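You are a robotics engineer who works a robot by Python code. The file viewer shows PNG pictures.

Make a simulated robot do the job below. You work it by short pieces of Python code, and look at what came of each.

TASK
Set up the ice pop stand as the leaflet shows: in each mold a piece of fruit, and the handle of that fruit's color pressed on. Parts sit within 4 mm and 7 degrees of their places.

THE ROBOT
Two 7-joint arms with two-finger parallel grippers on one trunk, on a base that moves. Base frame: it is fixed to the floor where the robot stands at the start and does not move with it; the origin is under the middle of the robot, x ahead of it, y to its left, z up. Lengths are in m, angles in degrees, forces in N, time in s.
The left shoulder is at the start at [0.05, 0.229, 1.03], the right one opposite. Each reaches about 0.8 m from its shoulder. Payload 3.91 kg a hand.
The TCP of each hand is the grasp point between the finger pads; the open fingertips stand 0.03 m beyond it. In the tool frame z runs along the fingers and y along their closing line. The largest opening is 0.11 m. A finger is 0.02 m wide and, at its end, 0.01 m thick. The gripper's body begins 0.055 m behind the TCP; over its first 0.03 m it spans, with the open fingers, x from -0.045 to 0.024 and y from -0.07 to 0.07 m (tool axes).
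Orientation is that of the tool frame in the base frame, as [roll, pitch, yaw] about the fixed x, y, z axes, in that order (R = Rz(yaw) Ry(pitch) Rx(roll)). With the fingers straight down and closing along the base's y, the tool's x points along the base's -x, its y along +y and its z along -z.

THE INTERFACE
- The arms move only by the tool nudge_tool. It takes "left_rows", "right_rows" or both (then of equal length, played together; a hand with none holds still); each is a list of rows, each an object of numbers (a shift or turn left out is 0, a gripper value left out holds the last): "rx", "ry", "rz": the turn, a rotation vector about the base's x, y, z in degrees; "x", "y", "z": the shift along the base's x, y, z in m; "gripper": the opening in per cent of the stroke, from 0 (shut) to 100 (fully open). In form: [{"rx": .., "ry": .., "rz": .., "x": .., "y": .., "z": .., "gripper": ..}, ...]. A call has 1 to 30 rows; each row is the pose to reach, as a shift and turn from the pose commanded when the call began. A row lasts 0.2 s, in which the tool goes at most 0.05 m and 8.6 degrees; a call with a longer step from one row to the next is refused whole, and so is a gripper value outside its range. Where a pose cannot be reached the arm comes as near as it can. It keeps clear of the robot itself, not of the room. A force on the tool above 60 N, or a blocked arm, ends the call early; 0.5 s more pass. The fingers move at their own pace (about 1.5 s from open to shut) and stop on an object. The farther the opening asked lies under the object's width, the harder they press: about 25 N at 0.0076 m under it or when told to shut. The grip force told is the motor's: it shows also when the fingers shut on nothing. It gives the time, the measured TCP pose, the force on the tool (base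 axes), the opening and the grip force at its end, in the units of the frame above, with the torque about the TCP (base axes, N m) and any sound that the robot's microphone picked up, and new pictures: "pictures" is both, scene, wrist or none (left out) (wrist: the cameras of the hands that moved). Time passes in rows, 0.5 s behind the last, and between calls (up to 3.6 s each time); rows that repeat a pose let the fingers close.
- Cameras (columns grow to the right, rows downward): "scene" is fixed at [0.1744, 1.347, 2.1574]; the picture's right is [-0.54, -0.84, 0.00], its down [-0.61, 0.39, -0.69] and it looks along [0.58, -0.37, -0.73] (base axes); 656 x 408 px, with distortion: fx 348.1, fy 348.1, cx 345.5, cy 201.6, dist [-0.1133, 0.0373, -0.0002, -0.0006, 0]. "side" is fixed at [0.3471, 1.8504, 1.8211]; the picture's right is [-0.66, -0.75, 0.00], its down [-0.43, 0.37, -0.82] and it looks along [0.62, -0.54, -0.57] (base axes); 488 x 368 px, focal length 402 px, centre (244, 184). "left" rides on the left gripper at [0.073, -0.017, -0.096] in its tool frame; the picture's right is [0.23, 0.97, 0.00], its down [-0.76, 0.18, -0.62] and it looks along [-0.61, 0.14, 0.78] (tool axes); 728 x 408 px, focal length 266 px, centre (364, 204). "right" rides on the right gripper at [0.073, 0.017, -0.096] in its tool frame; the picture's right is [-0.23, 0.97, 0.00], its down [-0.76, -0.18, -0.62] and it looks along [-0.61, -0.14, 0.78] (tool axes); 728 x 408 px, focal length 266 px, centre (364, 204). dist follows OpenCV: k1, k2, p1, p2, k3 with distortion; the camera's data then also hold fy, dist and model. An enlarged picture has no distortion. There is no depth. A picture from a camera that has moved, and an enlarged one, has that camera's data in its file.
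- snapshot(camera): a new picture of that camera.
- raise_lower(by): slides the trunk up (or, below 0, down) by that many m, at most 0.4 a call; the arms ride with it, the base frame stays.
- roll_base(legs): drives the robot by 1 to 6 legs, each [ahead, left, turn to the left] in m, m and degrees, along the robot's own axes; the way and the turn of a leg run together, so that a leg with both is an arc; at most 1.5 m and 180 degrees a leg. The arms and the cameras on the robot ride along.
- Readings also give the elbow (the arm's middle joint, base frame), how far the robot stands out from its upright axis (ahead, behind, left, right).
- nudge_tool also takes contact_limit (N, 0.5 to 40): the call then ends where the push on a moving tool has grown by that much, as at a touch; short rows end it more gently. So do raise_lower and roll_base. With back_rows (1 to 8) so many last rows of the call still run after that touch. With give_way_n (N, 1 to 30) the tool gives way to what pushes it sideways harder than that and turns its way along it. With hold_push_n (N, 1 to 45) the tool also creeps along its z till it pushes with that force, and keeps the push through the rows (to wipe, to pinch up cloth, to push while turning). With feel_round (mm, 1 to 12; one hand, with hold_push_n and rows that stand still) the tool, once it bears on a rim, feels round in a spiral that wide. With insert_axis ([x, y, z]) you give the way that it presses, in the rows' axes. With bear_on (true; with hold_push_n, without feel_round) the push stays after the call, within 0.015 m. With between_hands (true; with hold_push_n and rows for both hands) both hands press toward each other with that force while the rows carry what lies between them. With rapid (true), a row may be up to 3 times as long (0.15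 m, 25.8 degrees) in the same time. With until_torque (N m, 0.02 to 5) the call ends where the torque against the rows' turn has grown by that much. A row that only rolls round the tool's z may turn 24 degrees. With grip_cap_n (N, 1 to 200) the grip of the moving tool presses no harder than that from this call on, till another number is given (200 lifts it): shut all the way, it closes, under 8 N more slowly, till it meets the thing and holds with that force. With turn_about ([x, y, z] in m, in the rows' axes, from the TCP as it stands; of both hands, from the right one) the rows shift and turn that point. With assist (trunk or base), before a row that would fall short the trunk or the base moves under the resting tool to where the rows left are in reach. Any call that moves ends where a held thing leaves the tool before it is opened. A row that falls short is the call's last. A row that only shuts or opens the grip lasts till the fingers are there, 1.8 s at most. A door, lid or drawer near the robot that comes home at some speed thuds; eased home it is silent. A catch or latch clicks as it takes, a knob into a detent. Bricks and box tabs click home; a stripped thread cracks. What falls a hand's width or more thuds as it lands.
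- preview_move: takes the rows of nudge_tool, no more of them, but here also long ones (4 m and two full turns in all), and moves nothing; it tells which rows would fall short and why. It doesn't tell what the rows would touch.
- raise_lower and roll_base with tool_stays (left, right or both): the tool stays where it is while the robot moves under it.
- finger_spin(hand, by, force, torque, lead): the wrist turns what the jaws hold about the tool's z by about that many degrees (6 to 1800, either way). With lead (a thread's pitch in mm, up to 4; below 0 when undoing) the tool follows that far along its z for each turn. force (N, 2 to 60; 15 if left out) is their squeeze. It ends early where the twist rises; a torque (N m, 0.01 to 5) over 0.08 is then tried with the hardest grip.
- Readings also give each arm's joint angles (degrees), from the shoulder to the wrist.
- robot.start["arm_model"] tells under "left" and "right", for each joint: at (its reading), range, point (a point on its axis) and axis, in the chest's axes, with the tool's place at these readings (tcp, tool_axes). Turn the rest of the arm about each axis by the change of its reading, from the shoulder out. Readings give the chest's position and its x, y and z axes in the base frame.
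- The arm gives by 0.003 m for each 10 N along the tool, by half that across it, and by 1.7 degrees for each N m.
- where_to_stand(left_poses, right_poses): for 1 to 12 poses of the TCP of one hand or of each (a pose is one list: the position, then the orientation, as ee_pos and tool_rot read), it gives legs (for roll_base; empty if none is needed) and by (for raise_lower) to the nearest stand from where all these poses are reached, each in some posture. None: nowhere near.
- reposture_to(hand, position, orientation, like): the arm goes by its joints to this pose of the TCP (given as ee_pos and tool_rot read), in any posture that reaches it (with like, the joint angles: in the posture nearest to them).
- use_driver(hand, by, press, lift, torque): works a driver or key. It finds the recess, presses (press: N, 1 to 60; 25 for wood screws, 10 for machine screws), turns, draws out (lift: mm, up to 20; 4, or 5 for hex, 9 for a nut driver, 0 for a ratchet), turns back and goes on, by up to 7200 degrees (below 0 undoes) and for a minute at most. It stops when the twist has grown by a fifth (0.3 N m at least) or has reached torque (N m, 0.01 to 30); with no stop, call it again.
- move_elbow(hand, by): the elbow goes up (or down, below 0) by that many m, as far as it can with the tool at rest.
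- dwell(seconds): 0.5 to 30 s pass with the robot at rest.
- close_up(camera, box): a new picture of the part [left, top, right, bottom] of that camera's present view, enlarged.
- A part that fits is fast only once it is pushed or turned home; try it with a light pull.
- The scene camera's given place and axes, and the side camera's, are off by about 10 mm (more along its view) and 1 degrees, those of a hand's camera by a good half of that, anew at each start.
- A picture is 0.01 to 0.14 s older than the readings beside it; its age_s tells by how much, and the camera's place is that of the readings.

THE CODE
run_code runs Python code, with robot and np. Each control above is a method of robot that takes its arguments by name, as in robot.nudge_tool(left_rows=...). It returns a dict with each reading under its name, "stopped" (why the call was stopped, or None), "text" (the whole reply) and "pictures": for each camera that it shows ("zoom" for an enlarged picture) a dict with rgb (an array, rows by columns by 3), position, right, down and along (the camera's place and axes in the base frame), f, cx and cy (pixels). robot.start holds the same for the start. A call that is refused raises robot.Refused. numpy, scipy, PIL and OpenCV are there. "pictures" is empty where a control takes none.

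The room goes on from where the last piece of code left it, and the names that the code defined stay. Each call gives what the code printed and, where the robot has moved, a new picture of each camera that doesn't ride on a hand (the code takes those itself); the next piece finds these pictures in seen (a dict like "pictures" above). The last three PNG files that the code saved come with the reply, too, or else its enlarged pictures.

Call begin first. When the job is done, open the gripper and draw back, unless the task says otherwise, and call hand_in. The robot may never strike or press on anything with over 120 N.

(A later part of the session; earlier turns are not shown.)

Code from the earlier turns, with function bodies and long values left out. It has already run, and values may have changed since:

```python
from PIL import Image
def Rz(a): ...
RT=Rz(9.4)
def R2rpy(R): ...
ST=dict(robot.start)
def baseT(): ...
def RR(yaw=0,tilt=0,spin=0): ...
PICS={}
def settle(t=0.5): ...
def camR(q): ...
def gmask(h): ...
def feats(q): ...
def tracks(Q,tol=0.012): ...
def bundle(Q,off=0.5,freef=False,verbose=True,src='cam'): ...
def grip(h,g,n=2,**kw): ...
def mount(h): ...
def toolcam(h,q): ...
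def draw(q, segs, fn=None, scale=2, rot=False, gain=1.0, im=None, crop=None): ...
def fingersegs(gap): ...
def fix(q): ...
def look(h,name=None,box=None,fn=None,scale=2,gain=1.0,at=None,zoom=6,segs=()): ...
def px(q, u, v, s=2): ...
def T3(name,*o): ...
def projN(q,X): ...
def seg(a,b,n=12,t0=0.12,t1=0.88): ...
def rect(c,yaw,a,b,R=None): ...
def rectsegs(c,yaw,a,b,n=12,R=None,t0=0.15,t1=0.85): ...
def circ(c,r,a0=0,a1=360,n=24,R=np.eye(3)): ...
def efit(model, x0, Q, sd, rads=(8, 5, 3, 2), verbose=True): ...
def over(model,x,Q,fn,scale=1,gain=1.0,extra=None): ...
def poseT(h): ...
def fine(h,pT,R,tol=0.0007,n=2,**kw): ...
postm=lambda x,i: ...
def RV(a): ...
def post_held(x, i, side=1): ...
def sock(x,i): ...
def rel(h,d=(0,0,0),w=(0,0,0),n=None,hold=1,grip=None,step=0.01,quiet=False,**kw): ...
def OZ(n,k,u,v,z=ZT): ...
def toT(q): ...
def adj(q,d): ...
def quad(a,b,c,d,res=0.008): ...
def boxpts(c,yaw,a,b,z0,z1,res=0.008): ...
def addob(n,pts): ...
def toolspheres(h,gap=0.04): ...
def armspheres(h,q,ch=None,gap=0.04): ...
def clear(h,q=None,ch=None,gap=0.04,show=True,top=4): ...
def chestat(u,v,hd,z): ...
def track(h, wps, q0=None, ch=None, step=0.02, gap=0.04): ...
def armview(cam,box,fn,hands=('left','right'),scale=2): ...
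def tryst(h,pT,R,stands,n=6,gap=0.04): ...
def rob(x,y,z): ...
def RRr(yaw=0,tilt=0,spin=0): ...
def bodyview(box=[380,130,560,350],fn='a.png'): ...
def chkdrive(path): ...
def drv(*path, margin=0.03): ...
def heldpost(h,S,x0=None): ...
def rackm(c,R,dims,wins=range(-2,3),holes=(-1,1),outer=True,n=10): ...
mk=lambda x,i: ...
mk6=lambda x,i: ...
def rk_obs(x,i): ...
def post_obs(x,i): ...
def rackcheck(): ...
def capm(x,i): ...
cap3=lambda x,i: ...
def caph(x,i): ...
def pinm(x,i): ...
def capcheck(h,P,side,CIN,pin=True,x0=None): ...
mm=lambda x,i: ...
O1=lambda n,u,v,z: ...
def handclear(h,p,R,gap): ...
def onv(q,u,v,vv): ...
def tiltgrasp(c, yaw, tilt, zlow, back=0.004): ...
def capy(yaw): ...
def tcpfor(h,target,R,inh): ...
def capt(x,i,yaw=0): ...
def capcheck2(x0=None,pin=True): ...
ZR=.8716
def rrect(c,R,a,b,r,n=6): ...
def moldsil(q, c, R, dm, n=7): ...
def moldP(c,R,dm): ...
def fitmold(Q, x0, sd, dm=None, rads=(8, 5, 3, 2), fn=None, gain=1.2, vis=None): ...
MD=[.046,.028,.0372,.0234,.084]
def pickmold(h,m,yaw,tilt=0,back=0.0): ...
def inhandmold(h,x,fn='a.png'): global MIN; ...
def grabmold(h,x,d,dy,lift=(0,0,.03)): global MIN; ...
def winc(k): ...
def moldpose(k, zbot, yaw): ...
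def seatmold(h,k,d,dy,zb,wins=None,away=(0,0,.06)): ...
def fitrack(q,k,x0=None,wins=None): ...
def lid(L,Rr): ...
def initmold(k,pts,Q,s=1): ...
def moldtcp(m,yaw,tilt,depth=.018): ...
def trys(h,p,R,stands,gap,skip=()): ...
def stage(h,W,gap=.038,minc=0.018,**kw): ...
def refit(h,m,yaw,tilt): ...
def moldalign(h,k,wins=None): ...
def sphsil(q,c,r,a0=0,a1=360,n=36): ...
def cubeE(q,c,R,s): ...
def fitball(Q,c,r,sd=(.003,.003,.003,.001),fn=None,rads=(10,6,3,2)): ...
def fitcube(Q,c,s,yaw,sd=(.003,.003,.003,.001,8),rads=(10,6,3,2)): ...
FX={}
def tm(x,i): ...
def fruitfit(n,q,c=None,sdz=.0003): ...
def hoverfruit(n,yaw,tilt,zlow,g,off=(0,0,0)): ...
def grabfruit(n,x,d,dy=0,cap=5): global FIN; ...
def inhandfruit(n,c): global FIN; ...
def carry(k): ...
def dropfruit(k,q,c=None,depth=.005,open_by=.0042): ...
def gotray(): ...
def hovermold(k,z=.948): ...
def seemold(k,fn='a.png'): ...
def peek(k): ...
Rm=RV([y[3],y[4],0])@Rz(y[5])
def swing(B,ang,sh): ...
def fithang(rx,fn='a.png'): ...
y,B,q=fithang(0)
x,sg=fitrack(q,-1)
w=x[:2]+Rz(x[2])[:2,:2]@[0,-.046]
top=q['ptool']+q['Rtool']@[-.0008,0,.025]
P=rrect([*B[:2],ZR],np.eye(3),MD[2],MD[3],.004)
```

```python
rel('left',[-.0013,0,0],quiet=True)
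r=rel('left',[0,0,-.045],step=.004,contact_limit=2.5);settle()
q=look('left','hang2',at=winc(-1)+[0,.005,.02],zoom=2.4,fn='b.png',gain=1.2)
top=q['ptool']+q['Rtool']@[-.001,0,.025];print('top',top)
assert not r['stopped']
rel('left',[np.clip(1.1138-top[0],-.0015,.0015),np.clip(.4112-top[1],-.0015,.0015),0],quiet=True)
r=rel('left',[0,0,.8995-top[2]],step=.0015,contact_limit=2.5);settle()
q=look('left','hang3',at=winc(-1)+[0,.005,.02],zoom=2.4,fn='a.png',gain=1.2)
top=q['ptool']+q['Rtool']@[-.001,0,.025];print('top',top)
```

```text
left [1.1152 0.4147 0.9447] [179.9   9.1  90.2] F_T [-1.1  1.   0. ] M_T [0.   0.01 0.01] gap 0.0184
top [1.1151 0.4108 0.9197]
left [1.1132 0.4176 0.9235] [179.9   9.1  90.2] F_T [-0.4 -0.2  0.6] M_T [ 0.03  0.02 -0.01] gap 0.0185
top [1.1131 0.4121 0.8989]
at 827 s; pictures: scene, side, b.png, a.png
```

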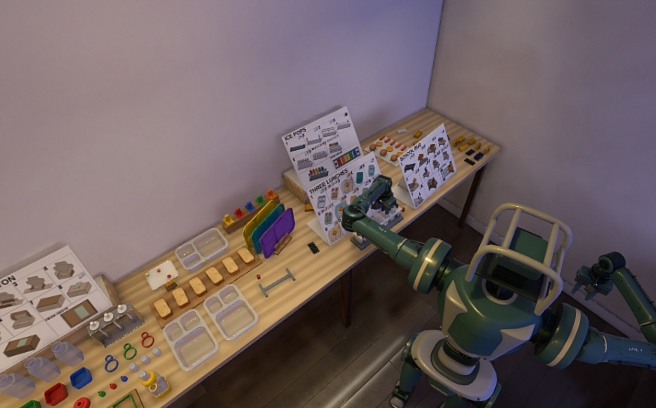

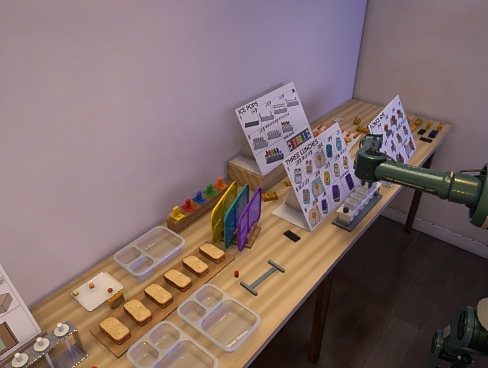

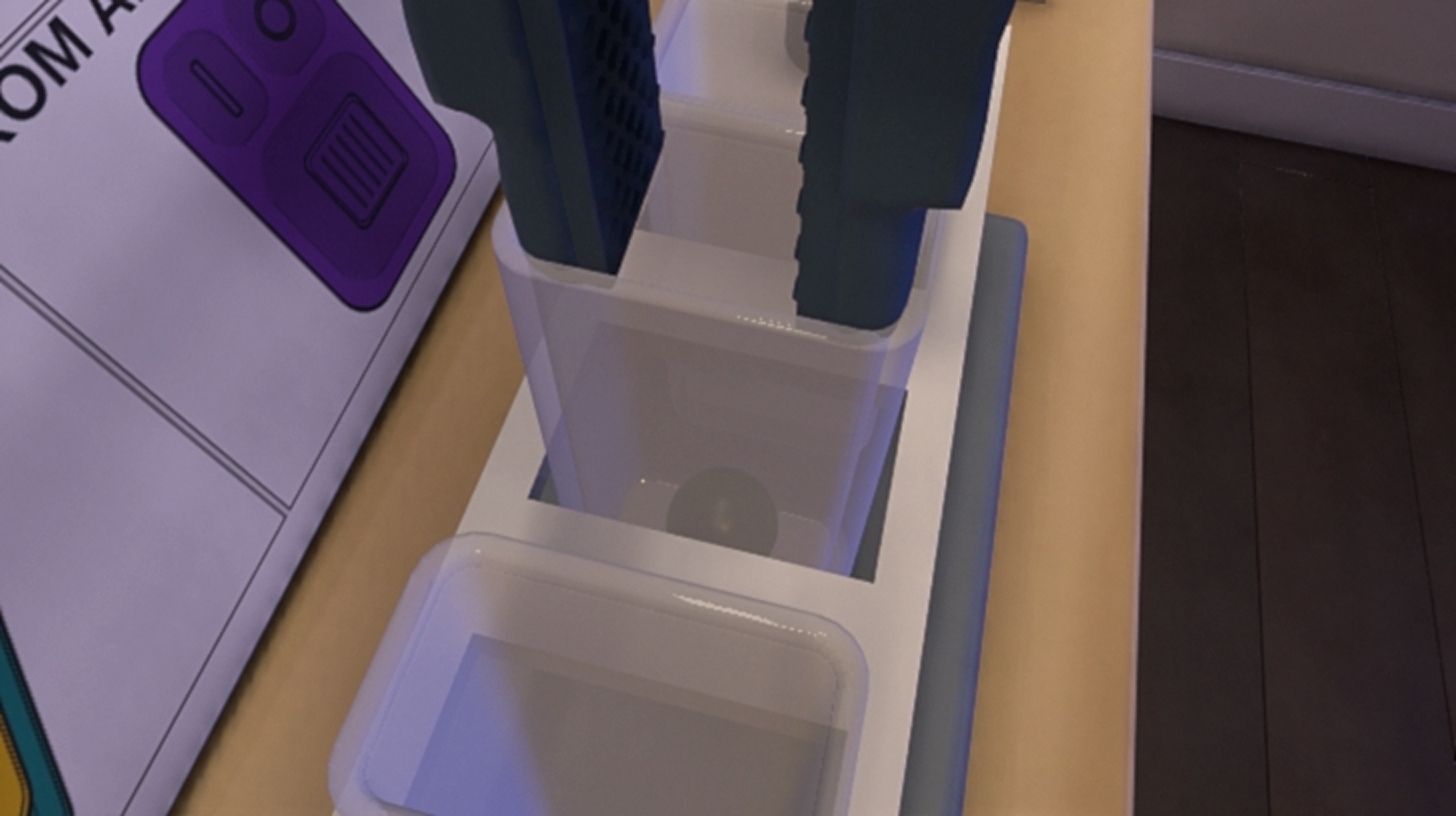

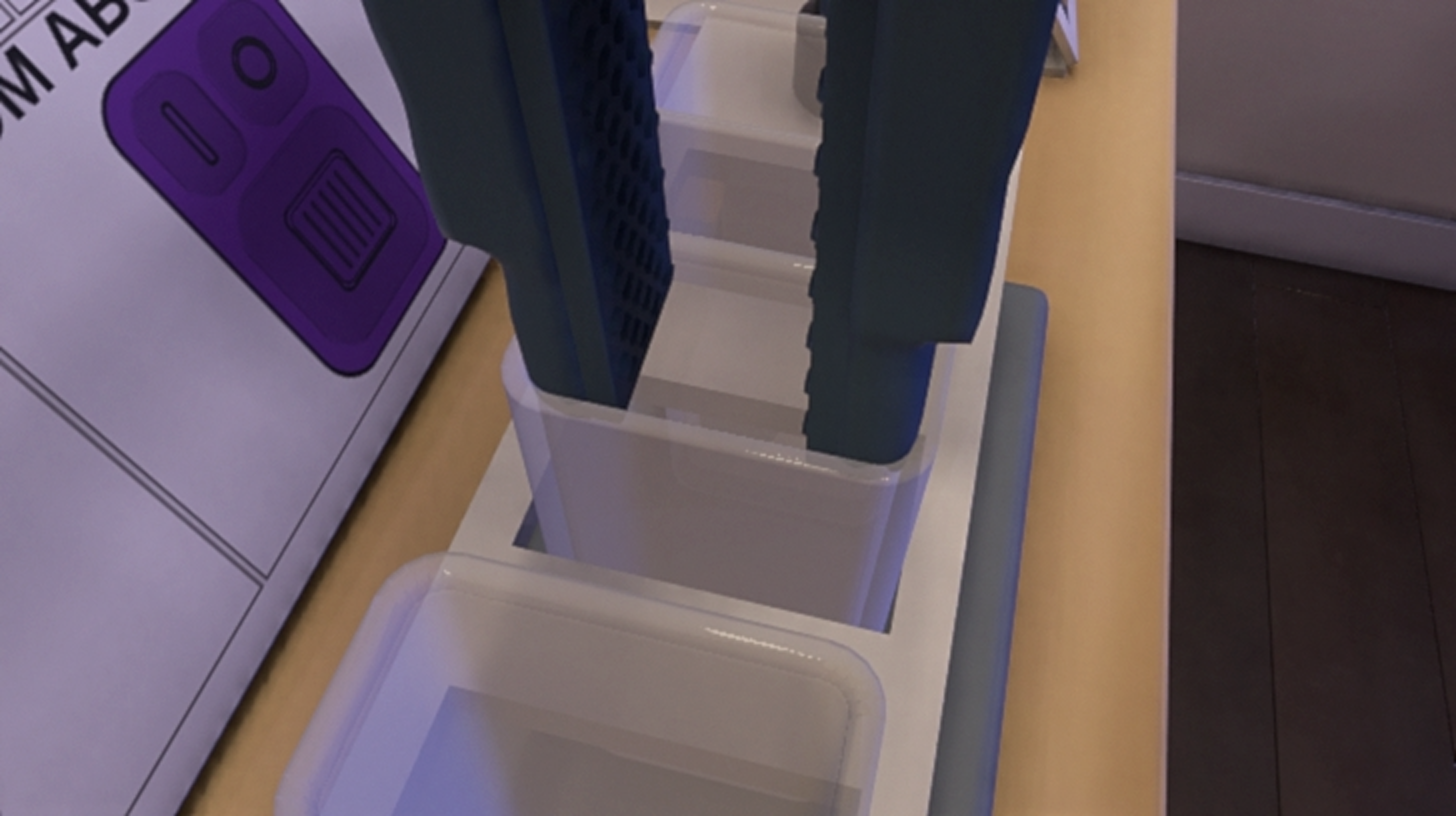

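```python
grip('left',8,n=4);settle()
rel('left',[0,0,.02],step=.004);settle()
q=look('left','hang4',at=winc(-1)+[0,.005,.02],zoom=2.4,fn='a.png',gain=1.2,segs=[(rrect([1.1136,winc(k)[1]+.0003,.9003],np.eye(3),.046,.028,.005),(0,255,0)) for k in(-2,-1,0)])
r=robot.close_up(camera='side',box=[325,150,405,240]);Image.fromarray(r['pictures']['zoom']['rgb']).save('b.png')
```

```text
left gap 0.0089 gf 0.0 F [-0.4, 0.2, 0.0]
left [1.1143 0.4168 0.9441] [179.8   9.1  90.2] F_T [-0.7  0.1  0. ] M_T [0.01 0.02 0.  ] gap 0.0089
at 831 s; pictures: scene, side, a.png, b.png
```

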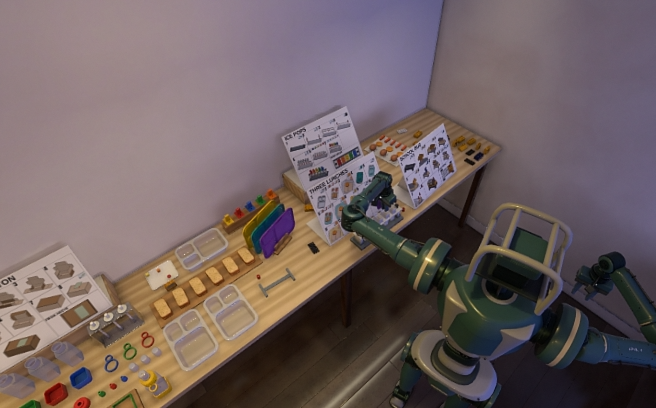

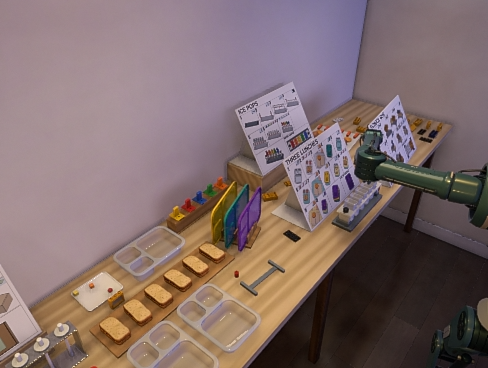

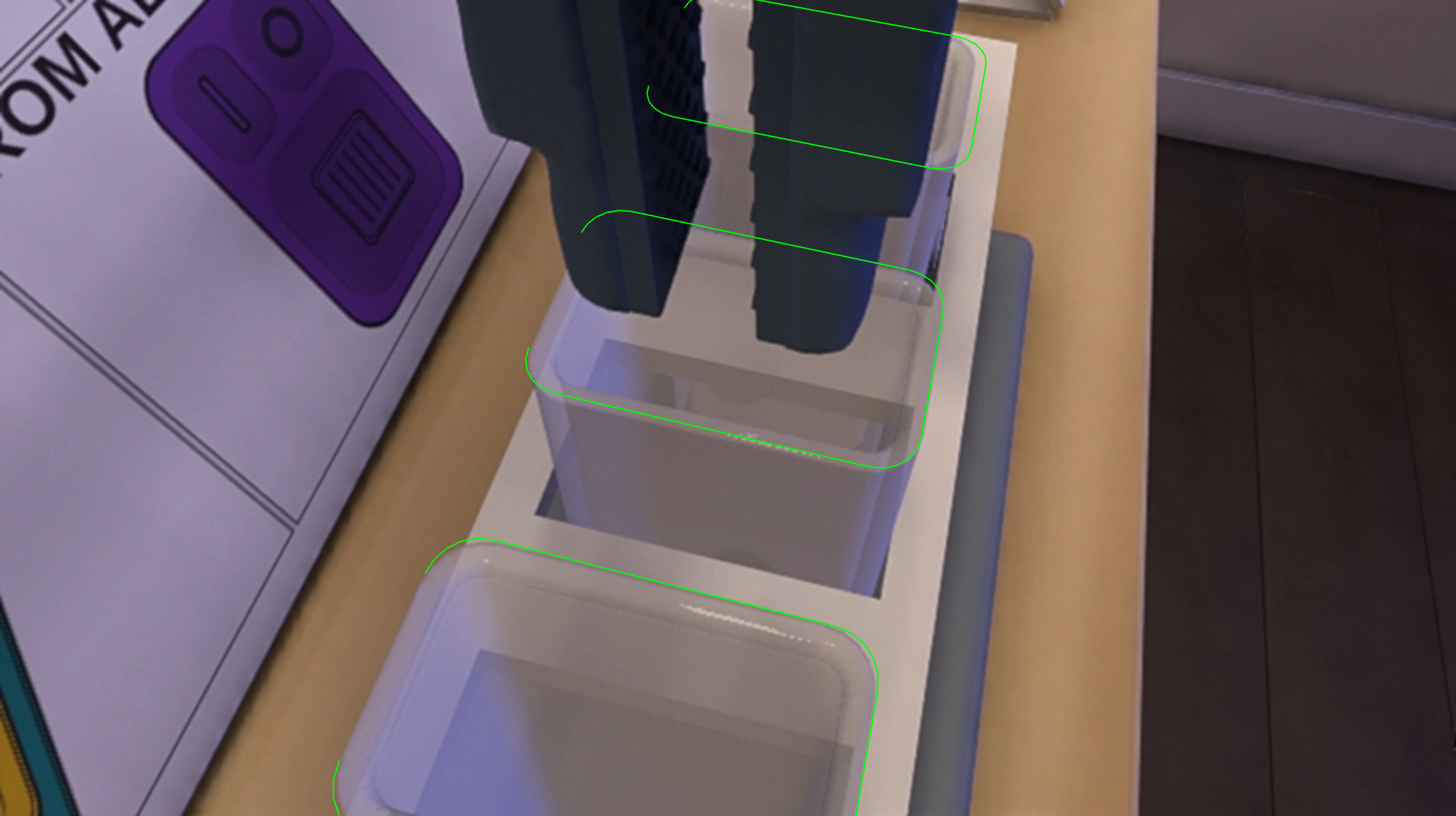

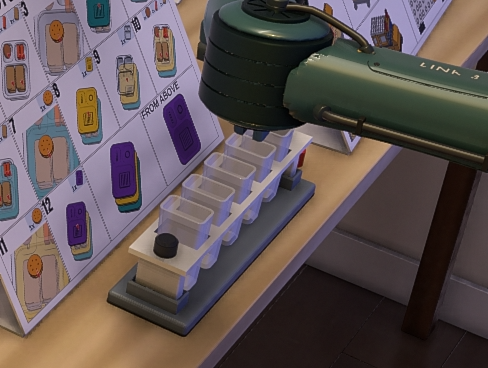

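```python
def peek(k,fn='a.png'):
    w=winc(k);stage('left',[((1.115,w[1],.985),RR(-90,0)),((1.125,w[1]-.045,.99),RR(-90,-10))],gap=.02,hold=1);settle()
    q=look('left','pk',at=(w[0],w[1]-.01,.86),zoom=2.2,fn=fn,gain=1.2,segs=[(rrect([1.1136,winc(j)[1]+.0003,.9003],np.eye(3),.046,.028,.005),(0,255,0)) for j in range(-2,3)]);print(q['position'])
peek(-1)
```

```text
left T [1.1122 0.41   0.9861] rpyT [-179.8    0.2   90.1] F [0.2, 0.3, -0.7] gap 0.0089 gf 0.0 q [63.8, 81.2, -62.8, 78.3, 86.2, -90.2, -16.5] elbT [1.0082 0.6917 1.1753]
   err mm 3.1 deg 0.3
left clear [(0.051, 'stand', 'finger'), (0.117, 'lunch', 'finger'), (0.139, 'bus', 'hand'), (0.338, 'ice', 'hand')]
   q [63.8, 81.2, -62.8, 78.3, 86.2, -90.2, -16.5] z 1.1955
left clear [(0.055, 'stand', 'finger'), (0.077, 'bus', 'hand'), (0.107, 'lunch', 'finger'), (0.325, 'ice', 'hand')]
   q [76.1, 64.1, -69.8, 56.2, 76.9, -102.6, -22.6] z 1.1941
[1.1053 0.4162 1.0937]
at 834 s; pictures: scene, side, a.png
```

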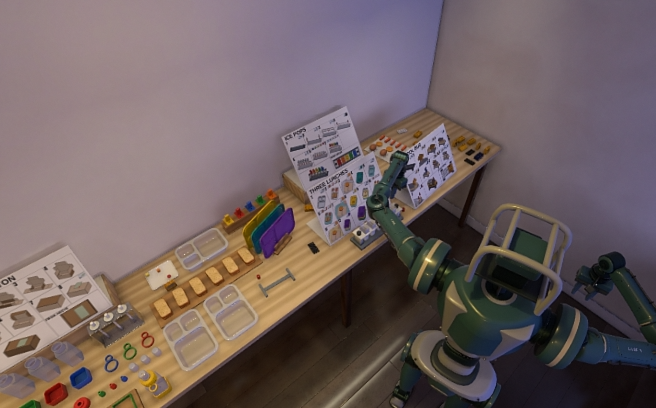

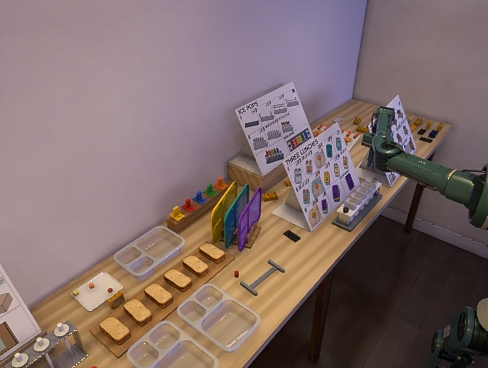

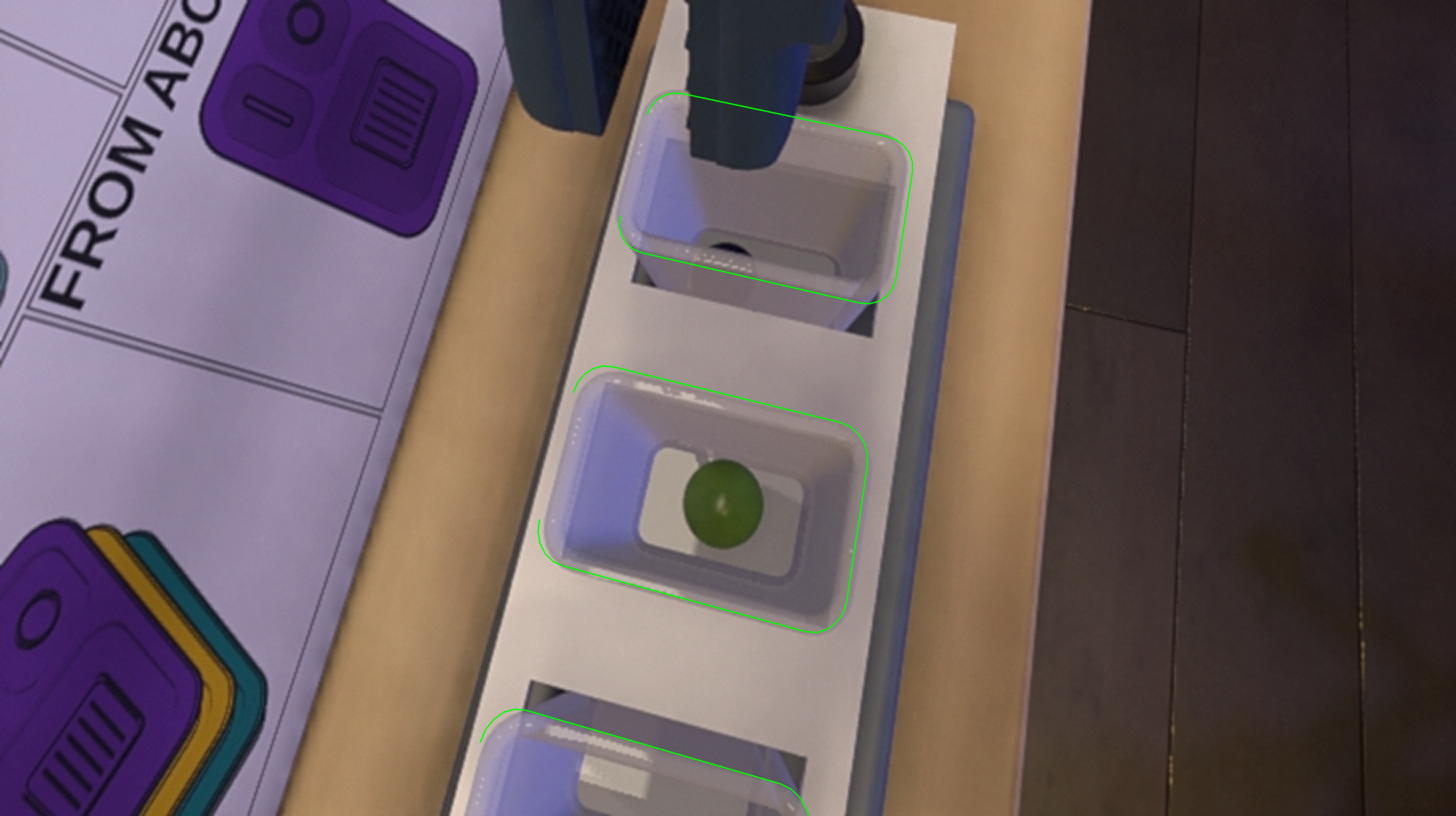

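```python
gotray()
if baseT()[0][0]<.768: drv((0.774,1.39,-77))
x,d=hoverfruit('yellow',1,11,.8100,21)
```

```text
left clear [(0.095, 'stand', 'finger'), (0.136, 'lunch', 'finger'), (0.14, 'bus', 'hand'), (0.357, 'ice', 'finger')]
   q [73.1, 79.4, -64.6, 77.2, 84.9, -97.8, -11.2] z 1.1941
left clear [(0.115, 'stand', 'finger'), (0.142, 'lunch', 'finger'), (0.254, 'lids', 'hand'), (0.37, 'ice', 'finger')]
   q [72.7, 126.7, -78.2, 103.1, 95.8, -81.7, 45.0] z 1.1954
drive worst (0.121, 'bottle', 'finger', 'left')
baseT (array([0.4716, 1.3804]), -77.60000000000001) stands [0.429, 0.295, 0.682, 0.577] chest z 1.1947
baseT (array([0.7724, 1.3885]), -76.9) stands [0.428, 0.295, 0.683, 0.576] chest z 1.1945
left clear [(0.089, 'window', 'finger'), (0.1, 'lbox', 'finger'), (0.115, 'straws', 'hand'), (0.12, 'sand', 'finger')]
   q [72.5, 115.2, -91.9, 80.7, 93.2, -66.3, 43.0] z 1.1945
left clear [(0.044, 'wallB', 'hand'), (0.09, 'cbox', 'hand'), (0.109, 'straws', 'hand'), (0.115, 'lbox', 'finger')]
   q [78.6, 98.7, -115.3, 42.4, 116.4, -57.4, 16.5] z 1.1945
left clear [(0.044, 'wallB', 'hand'), (0.078, 'window', 'hand'), (0.081, 'cbox', 'hand'), (0.097, 'lbox', 'hand')]
   q [76.5, 92.1, -132.6, 37.1, 138.3, -49.4, 9.7] z 1.1945
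fit [ 1.6164  1.4389  0.8119  0.0129 -1.0763] med res px 0.29 n 36
shift [-0.0009 -0.0011 -0.0183] [np.float64(-179.79567043966608), np.float64(11.114214325527575), np.float64(-178.89090856756718)] gap 0.0238
at 852 s; pictures: scene, side, a.png
```

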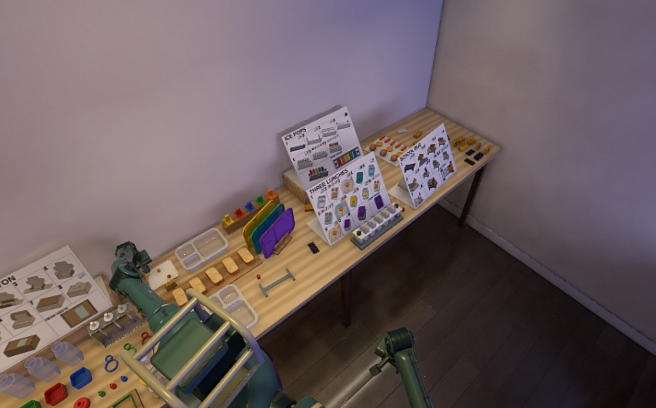

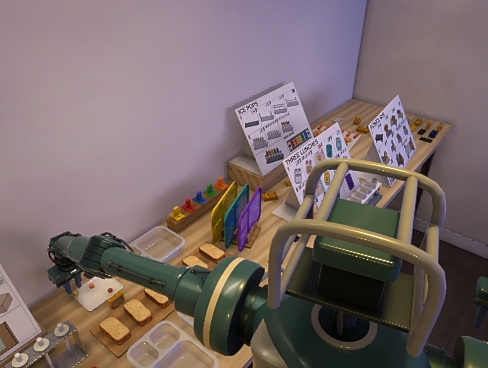

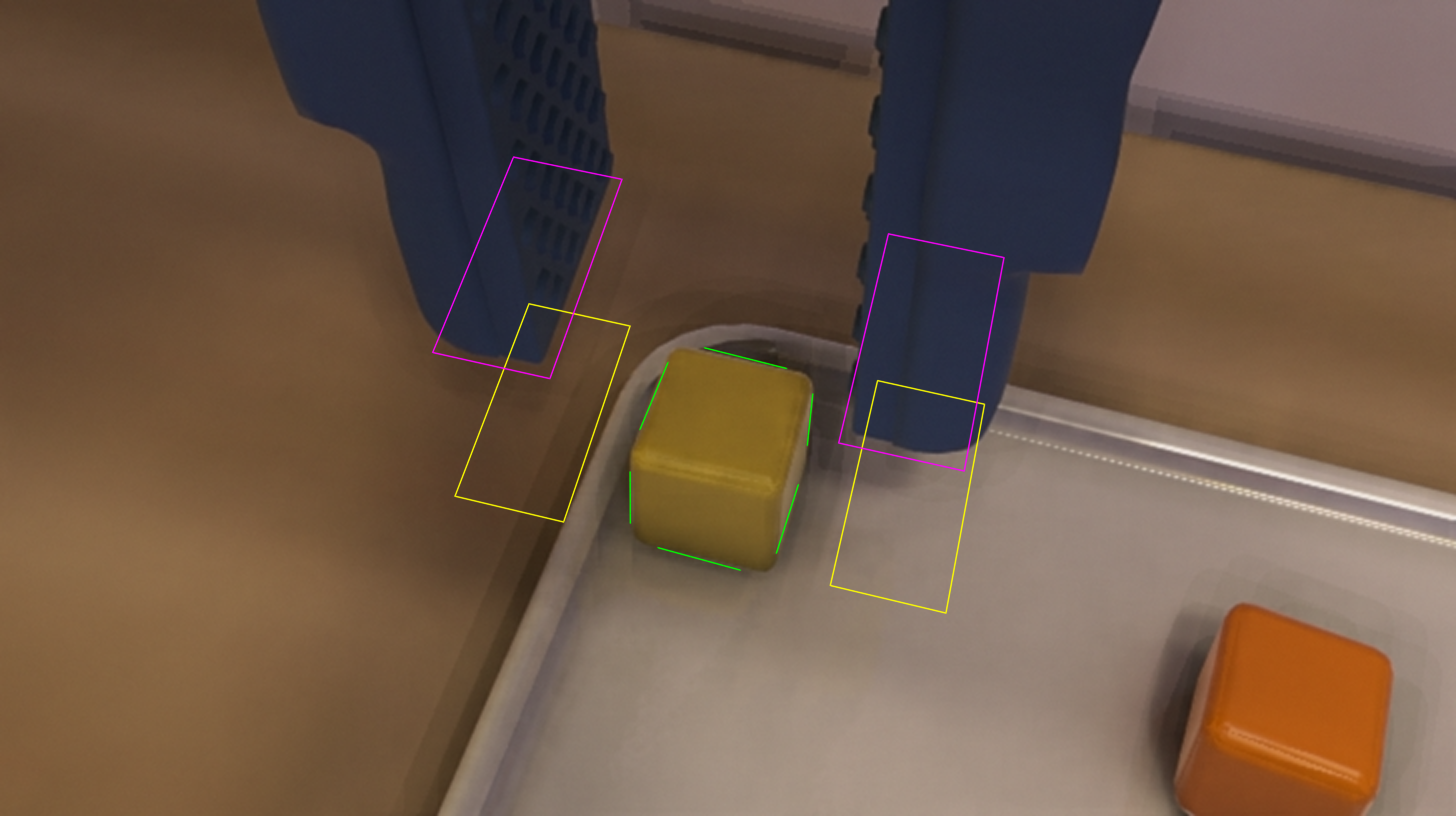

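```python
grip('left',17.5,n=3)
rel('left',[d[0],d[1],-.008],step=.003,hold=2);settle()
def recheck(n,yaw,tilt,zlow,fn='a.png'):
    q=look('left','fh',at=FX[n][:3]+[0,0,.008],zoom=3.2)
    x,sg=fruitfit(n,q);p,R=tiltgrasp(x,yaw,tilt,zlow,0.001)
    Rt=RT.T@R;gp=ST['left_finger_gap'];ex=[]
    for s in(-1,1):
        F=np.array([[a,s*(gp/2+b),.03] for a,b in((-.01,0),(.01,0),(.01,.01),(-.01,.01),(-.01,0))])
        ex+=[(p+F@Rt.T,(255,255,0)),(q['ptool']+F@q['Rtool'].T,(255,0,255))]
    draw(q,[(s,(0,255,0)) for s in sg[0]]+ex,fn,2,True)
    d=p-q['ptool'];print('shift',d,np.round(R2rpy(q['Rtool']),1),'gap',gp);return x,d
x,d=recheck('yellow',1,11,.8100,'b.png')
rel('left',[d[0],d[1],0],quiet=True)
r=rel('left',[0,0,d[2]],step=.002,hold=2,contact_limit=2);settle()
x,d=recheck('yellow',1,11,.8100)
```

```text
left gap 0.0189 gf 0.1 F [0.7, -0.1, -0.9]
left [1.611  1.4351 0.85  ] [-179.8   11.1 -178.9] F_T [ 0.7  1.  -0.4] M_T [-0.01  0.04  0.  ] gap 0.0189
fit [1.6151 1.4375 0.8119 0.0129 0.4301] med res px 0.31 n 34
shift [ 0.0002  0.0013 -0.009 ] [-179.8   11.  -178.9] gap 0.0189
left [1.6108 1.4368 0.8421] [-179.8   11.1 -178.9] F_T [-0.3  0.8 -0.5] M_T [0. 0. 0.] gap 0.0189
fit [1.6164 1.4372 0.8119 0.013  0.2632] med res px 0.44 n 34
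shift [ 0.0014 -0.0002 -0.0006] [-179.9   11.1 -178.9] gap 0.0189
at 857 s; pictures: scene, side, b.png, a.png
```

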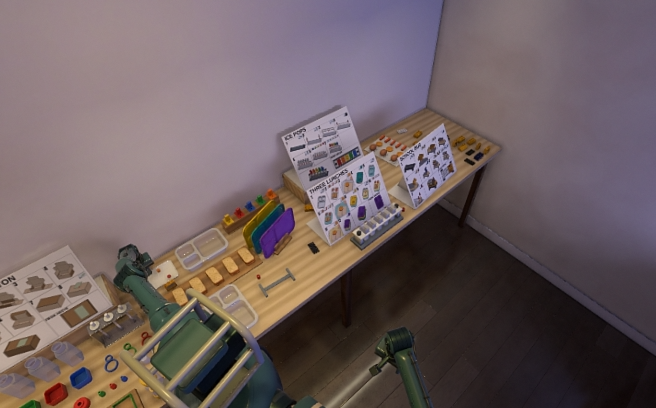

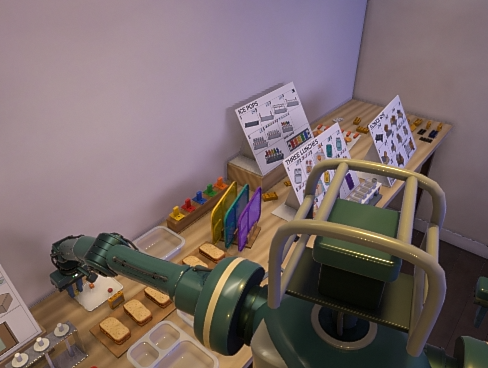

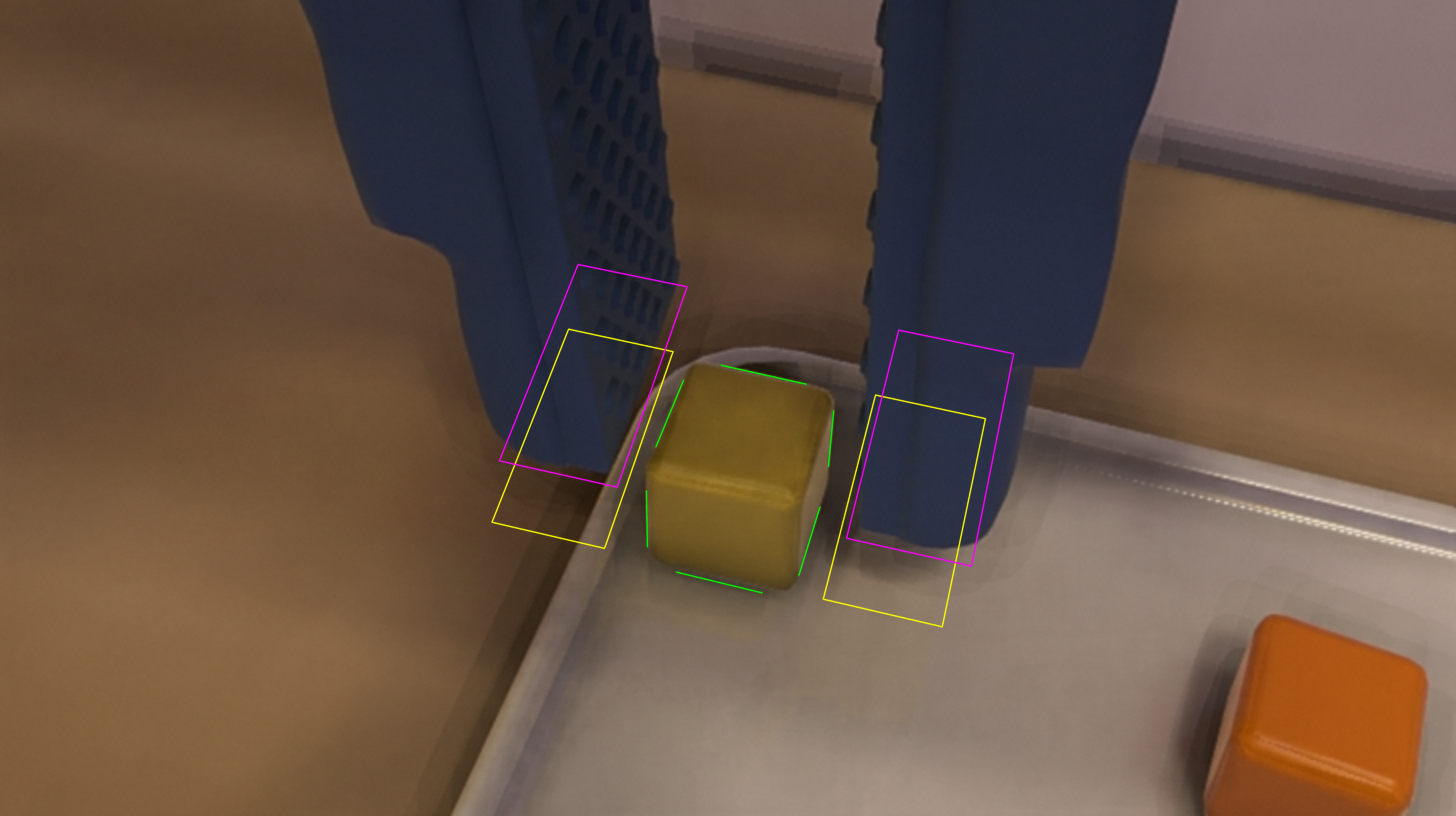

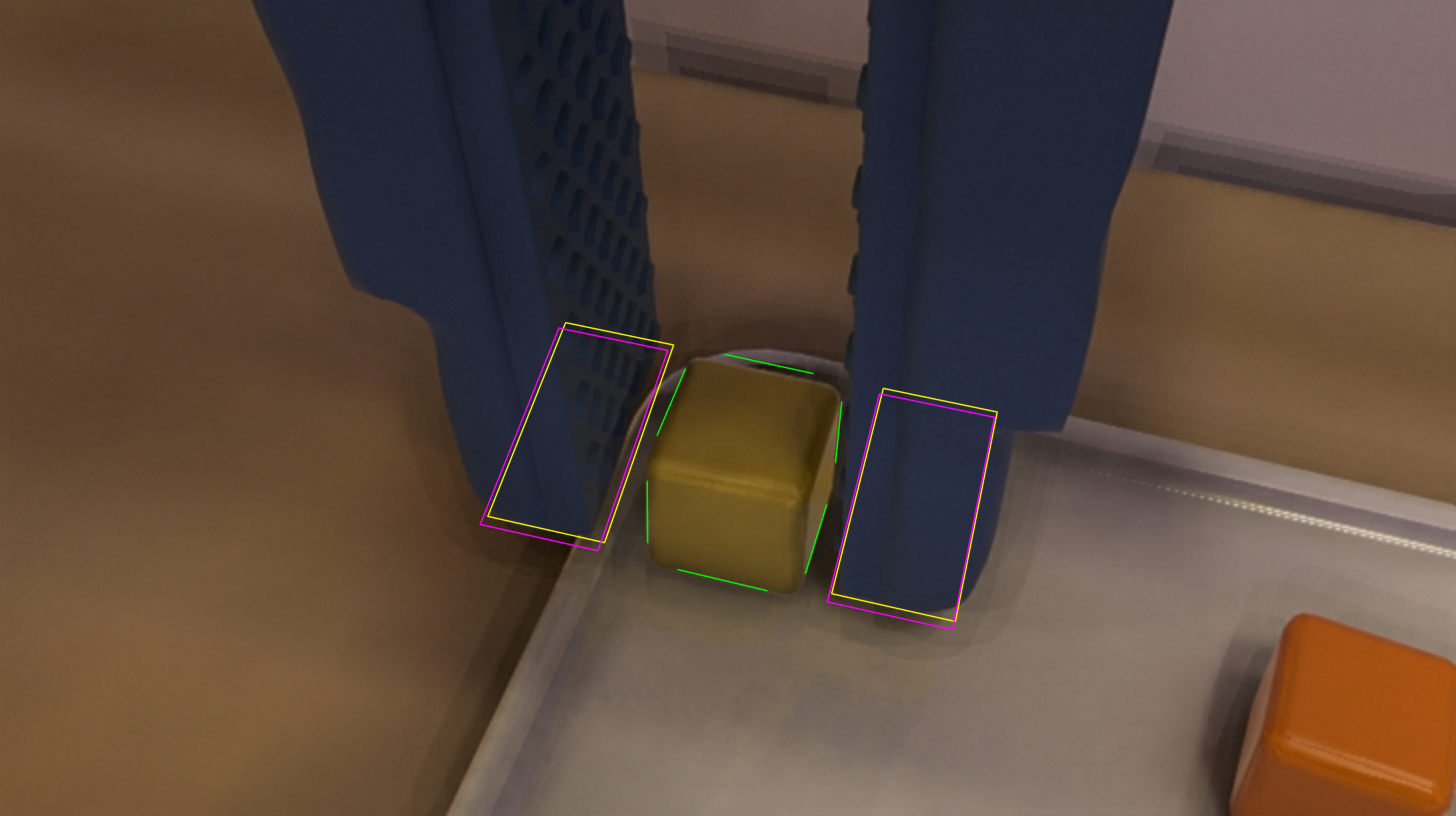

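```python
r=rel('left',[0.0007,0,-.0012],n=2,hold=2,contact_limit=2)
if r['stopped']: rel('left',[0,0,.0007])
grip('left',0,n=3,grip_cap_n=5);p,R=poseT('left');c=R.T@(x[:3]-p);c[1]=0;RIN=R.T@Rz(0)
rel('left',[0,0,.025],step=.004);settle(2);inhandfruit('yellow',c)
```

```text
left [1.6124 1.4374 0.8404] [-179.8   11.1 -178.9] F_T [-0.6 -0.2  0.8] M_T [-0.02 -0.02 -0.02] gap 0.0189
left gap 0.013 gf 6.9 F [0.0, -0.7, -0.1]
left [1.6122 1.4366 0.8661] [-179.8   11.1 -178.9] F_T [-0.3 -0.2  0.5] M_T [-0.04  0.04  0.03] gap 0.013
fit [1.6168 1.4372 0.8371 0.0124 1.8797] med res px 0.06 n 27
in hand [ 0.0011 -0.      0.0291]
at 863 s; pictures: scene, side, a.png
```

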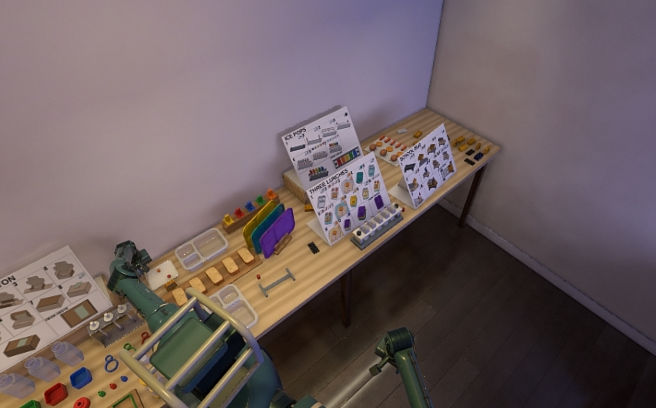

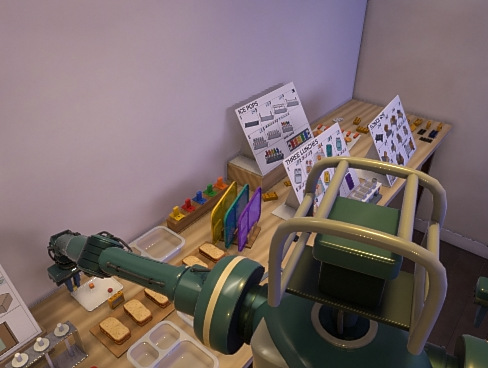

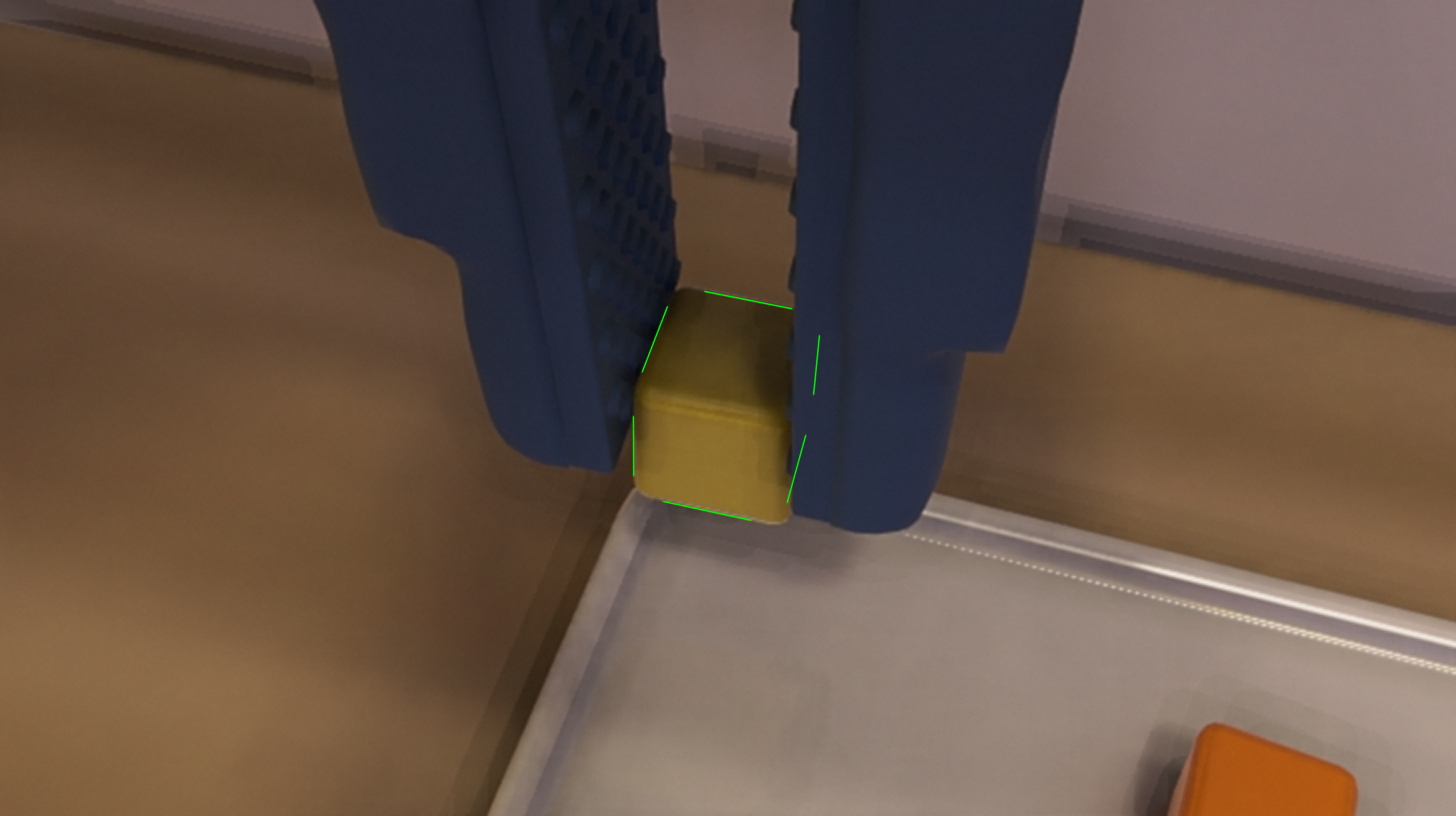

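```python
def hovermold(k,tilt=0,dv=0):
    w=winc(k);R=RR(-90,tilt);zt=(RT.T@R)[:,2]
    stage('left',[((1.113,w[1]+.01,1.0),R),(np.array([1.1138,w[1]+.0005,.922])-zt*.03,R)],gap=.016,hold=2,minc=.008);settle()
    q=look('left',at=(w[0],w[1],.9),zoom=3);tip=q['ptool']+q['Rtool'][:,2]*.03
    d=np.array([1.1136,w[1]+.0003+dv,.911])-tip;rel('left',d,step=.003,hold=2,contact_limit=2.5);settle()
carry(0);hovermold(0,11,-.0005);q=seemold(0)
```

```text
left clear [(0.066, 'wallB', 'hand'), (0.085, 'cbox', 'hand'), (0.131, 'straws', 'hand'), (0.134, 'window', 'finger')]
   q [72.4, 109.7, -93.4, 58.8, 100.8, -66.1, 26.6] z 1.1994
left clear [(0.156, 'straws', 'finger'), (0.163, 'window', 'finger'), (0.167, 'lbox', 'finger'), (0.169, 'sand', 'finger')]
   q [67.2, 125.7, -76.5, 101.0, 98.1, -78.7, 43.9] z 1.196
drive worst (0.131, 'bottle', 'finger', 'left')
baseT (array([0.4633, 1.3894]), -77.0) stands [0.428, 0.295, 0.69, 0.577] chest z 1.1961
baseT (array([0.47  , 0.7331]), -76.30000000000001) stands [0.428, 0.295, 0.69, 0.576] chest z 1.195
0.013 [1.1414 0.7223 1.0393]
left clear [(0.063, 'stand', 'finger'), (0.126, 'lunch', 'finger'), (0.211, 'bus', 'hand'), (0.336, 'lids', 'fore')]
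   q [66.1, 88.7, -67.3, 87.1, 92.4, -78.0, -15.9] z 1.1942
left clear [(0.017, 'stand', 'finger'), (0.102, 'lunch', 'finger'), (0.205, 'bus', 'hand'), (0.323, 'ice', 'hand')]
   q [61.5, 87.0, -70.2, 85.3, 92.4, -70.5, -16.6] z 1.1942
left [1.113  0.4633 0.9404] [-179.7   10.8   90.2] F_T [ 0.4 -0.1  0.5] M_T [ 0.02 -0.01 -0.02] gap 0.013
tip - centre [-0.3059  0.5806 10.634 ] [-179.8   10.8   90.2]
at 882 s; pictures: scene, side, a.png
```

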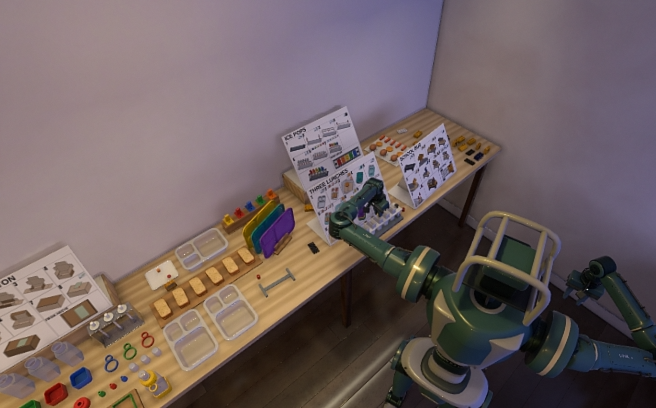

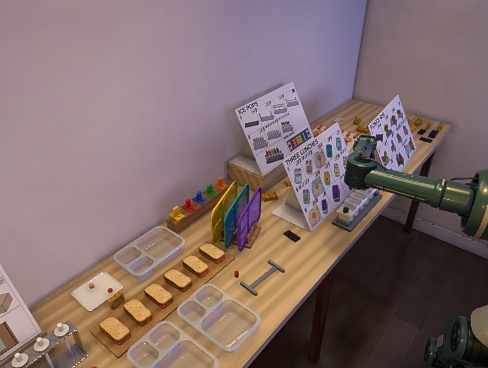

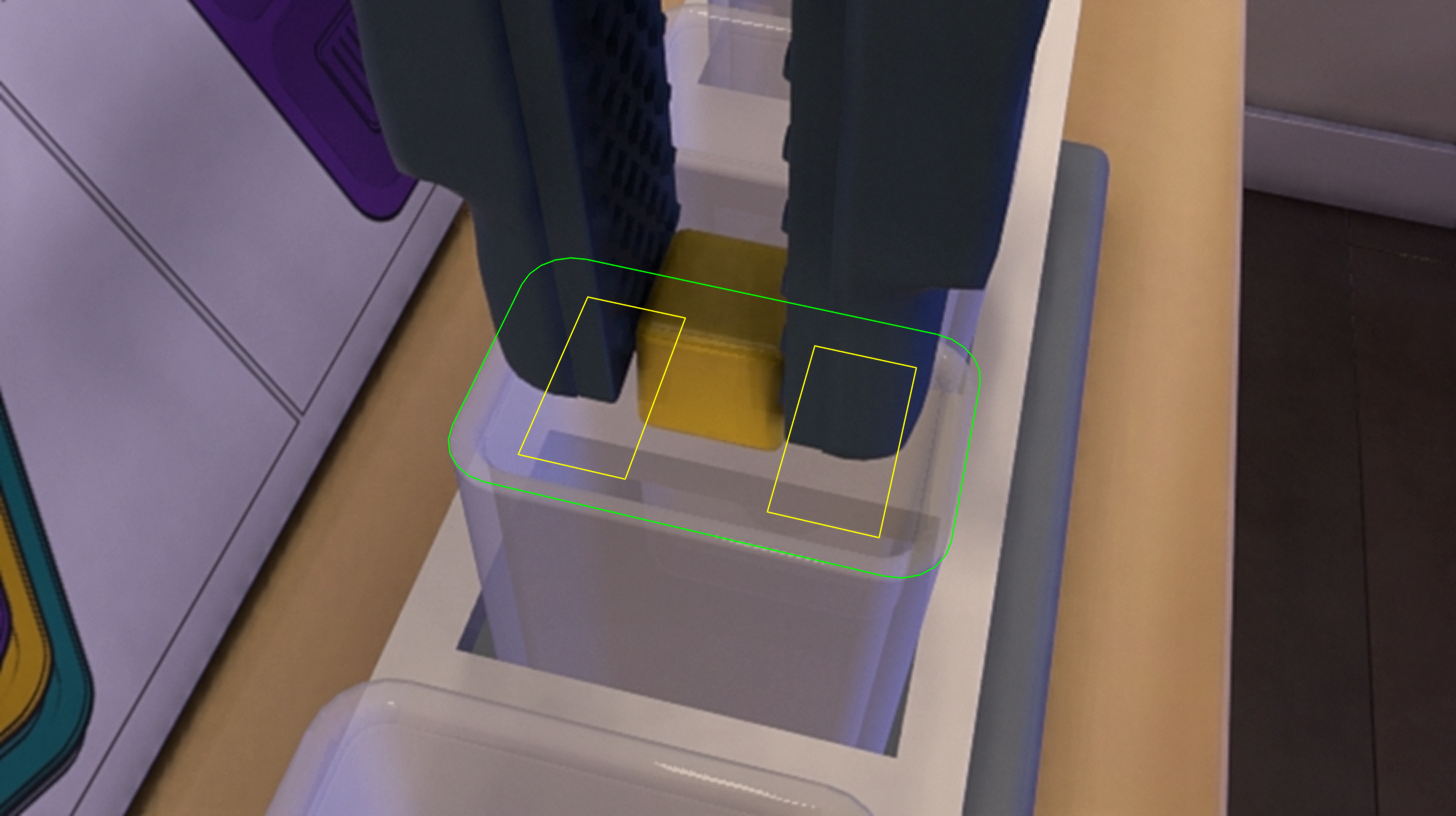

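```python
def dropfruit(k,q,c=None,depth=.003,open_by=.0034):
    c=np.array([1.1136,winc(k)[1]+.0003]) if c is None else np.array(c)
    tip=q['ptool']+q['Rtool'][:,2]*.03;d=np.r_[c,.9003-depth]-tip
    rel('left',[d[0],d[1],0],hold=1,quiet=True)
    r=rel('left',[0,0,d[2]],step=.003,hold=2,contact_limit=2.5)
    if r['stopped']: raise Exception('touched')
    settle()
    look('left','fd',at=(c[0],c[1],.895),zoom=3,fn='a.png',gain=1.2)
    r=grip('left',(ST['left_finger_gap']+open_by)/.0011,n=5);settle(1)
    grip('left',6,n=4)
    if ST['left_finger_gap']>.009: raise Exception('fruit still between the fingers')
    rel('left',[0,0,.02],step=.004);settle()
    look('left','fe',at=(c[0],c[1],.89),zoom=2.4,fn='b.png',gain=1.2,segs=[(rrect([1.1136,winc(j)[1]+.0003,.9003],np.eye(3),.046,.028,.005),(0,255,0)) for j in range(-2,3)])
dropfruit(0,q,c=(1.1136,winc(0)[1]-.0002),depth=.0025)
```

```text
left [1.1137 0.4624 0.9265] [-179.7   10.8   90.2] F_T [ 0.3 -0.8  0.1] M_T [ 0.01  0.01 -0.02] gap 0.013
left gap 0.016 gf 0.1 F [-0.3, 0.1, -0.2]
left gap 0.0066 gf 0.1 F [0.0, 0.9, 0.6]
left [1.1119 0.4616 0.9477] [-179.8   10.8   90.2] F_T [0.2 0.4 0.1] M_T [-0.02  0.02  0.  ] gap 0.0066
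at 890 s; pictures: scene, side, a.png, b.png
```

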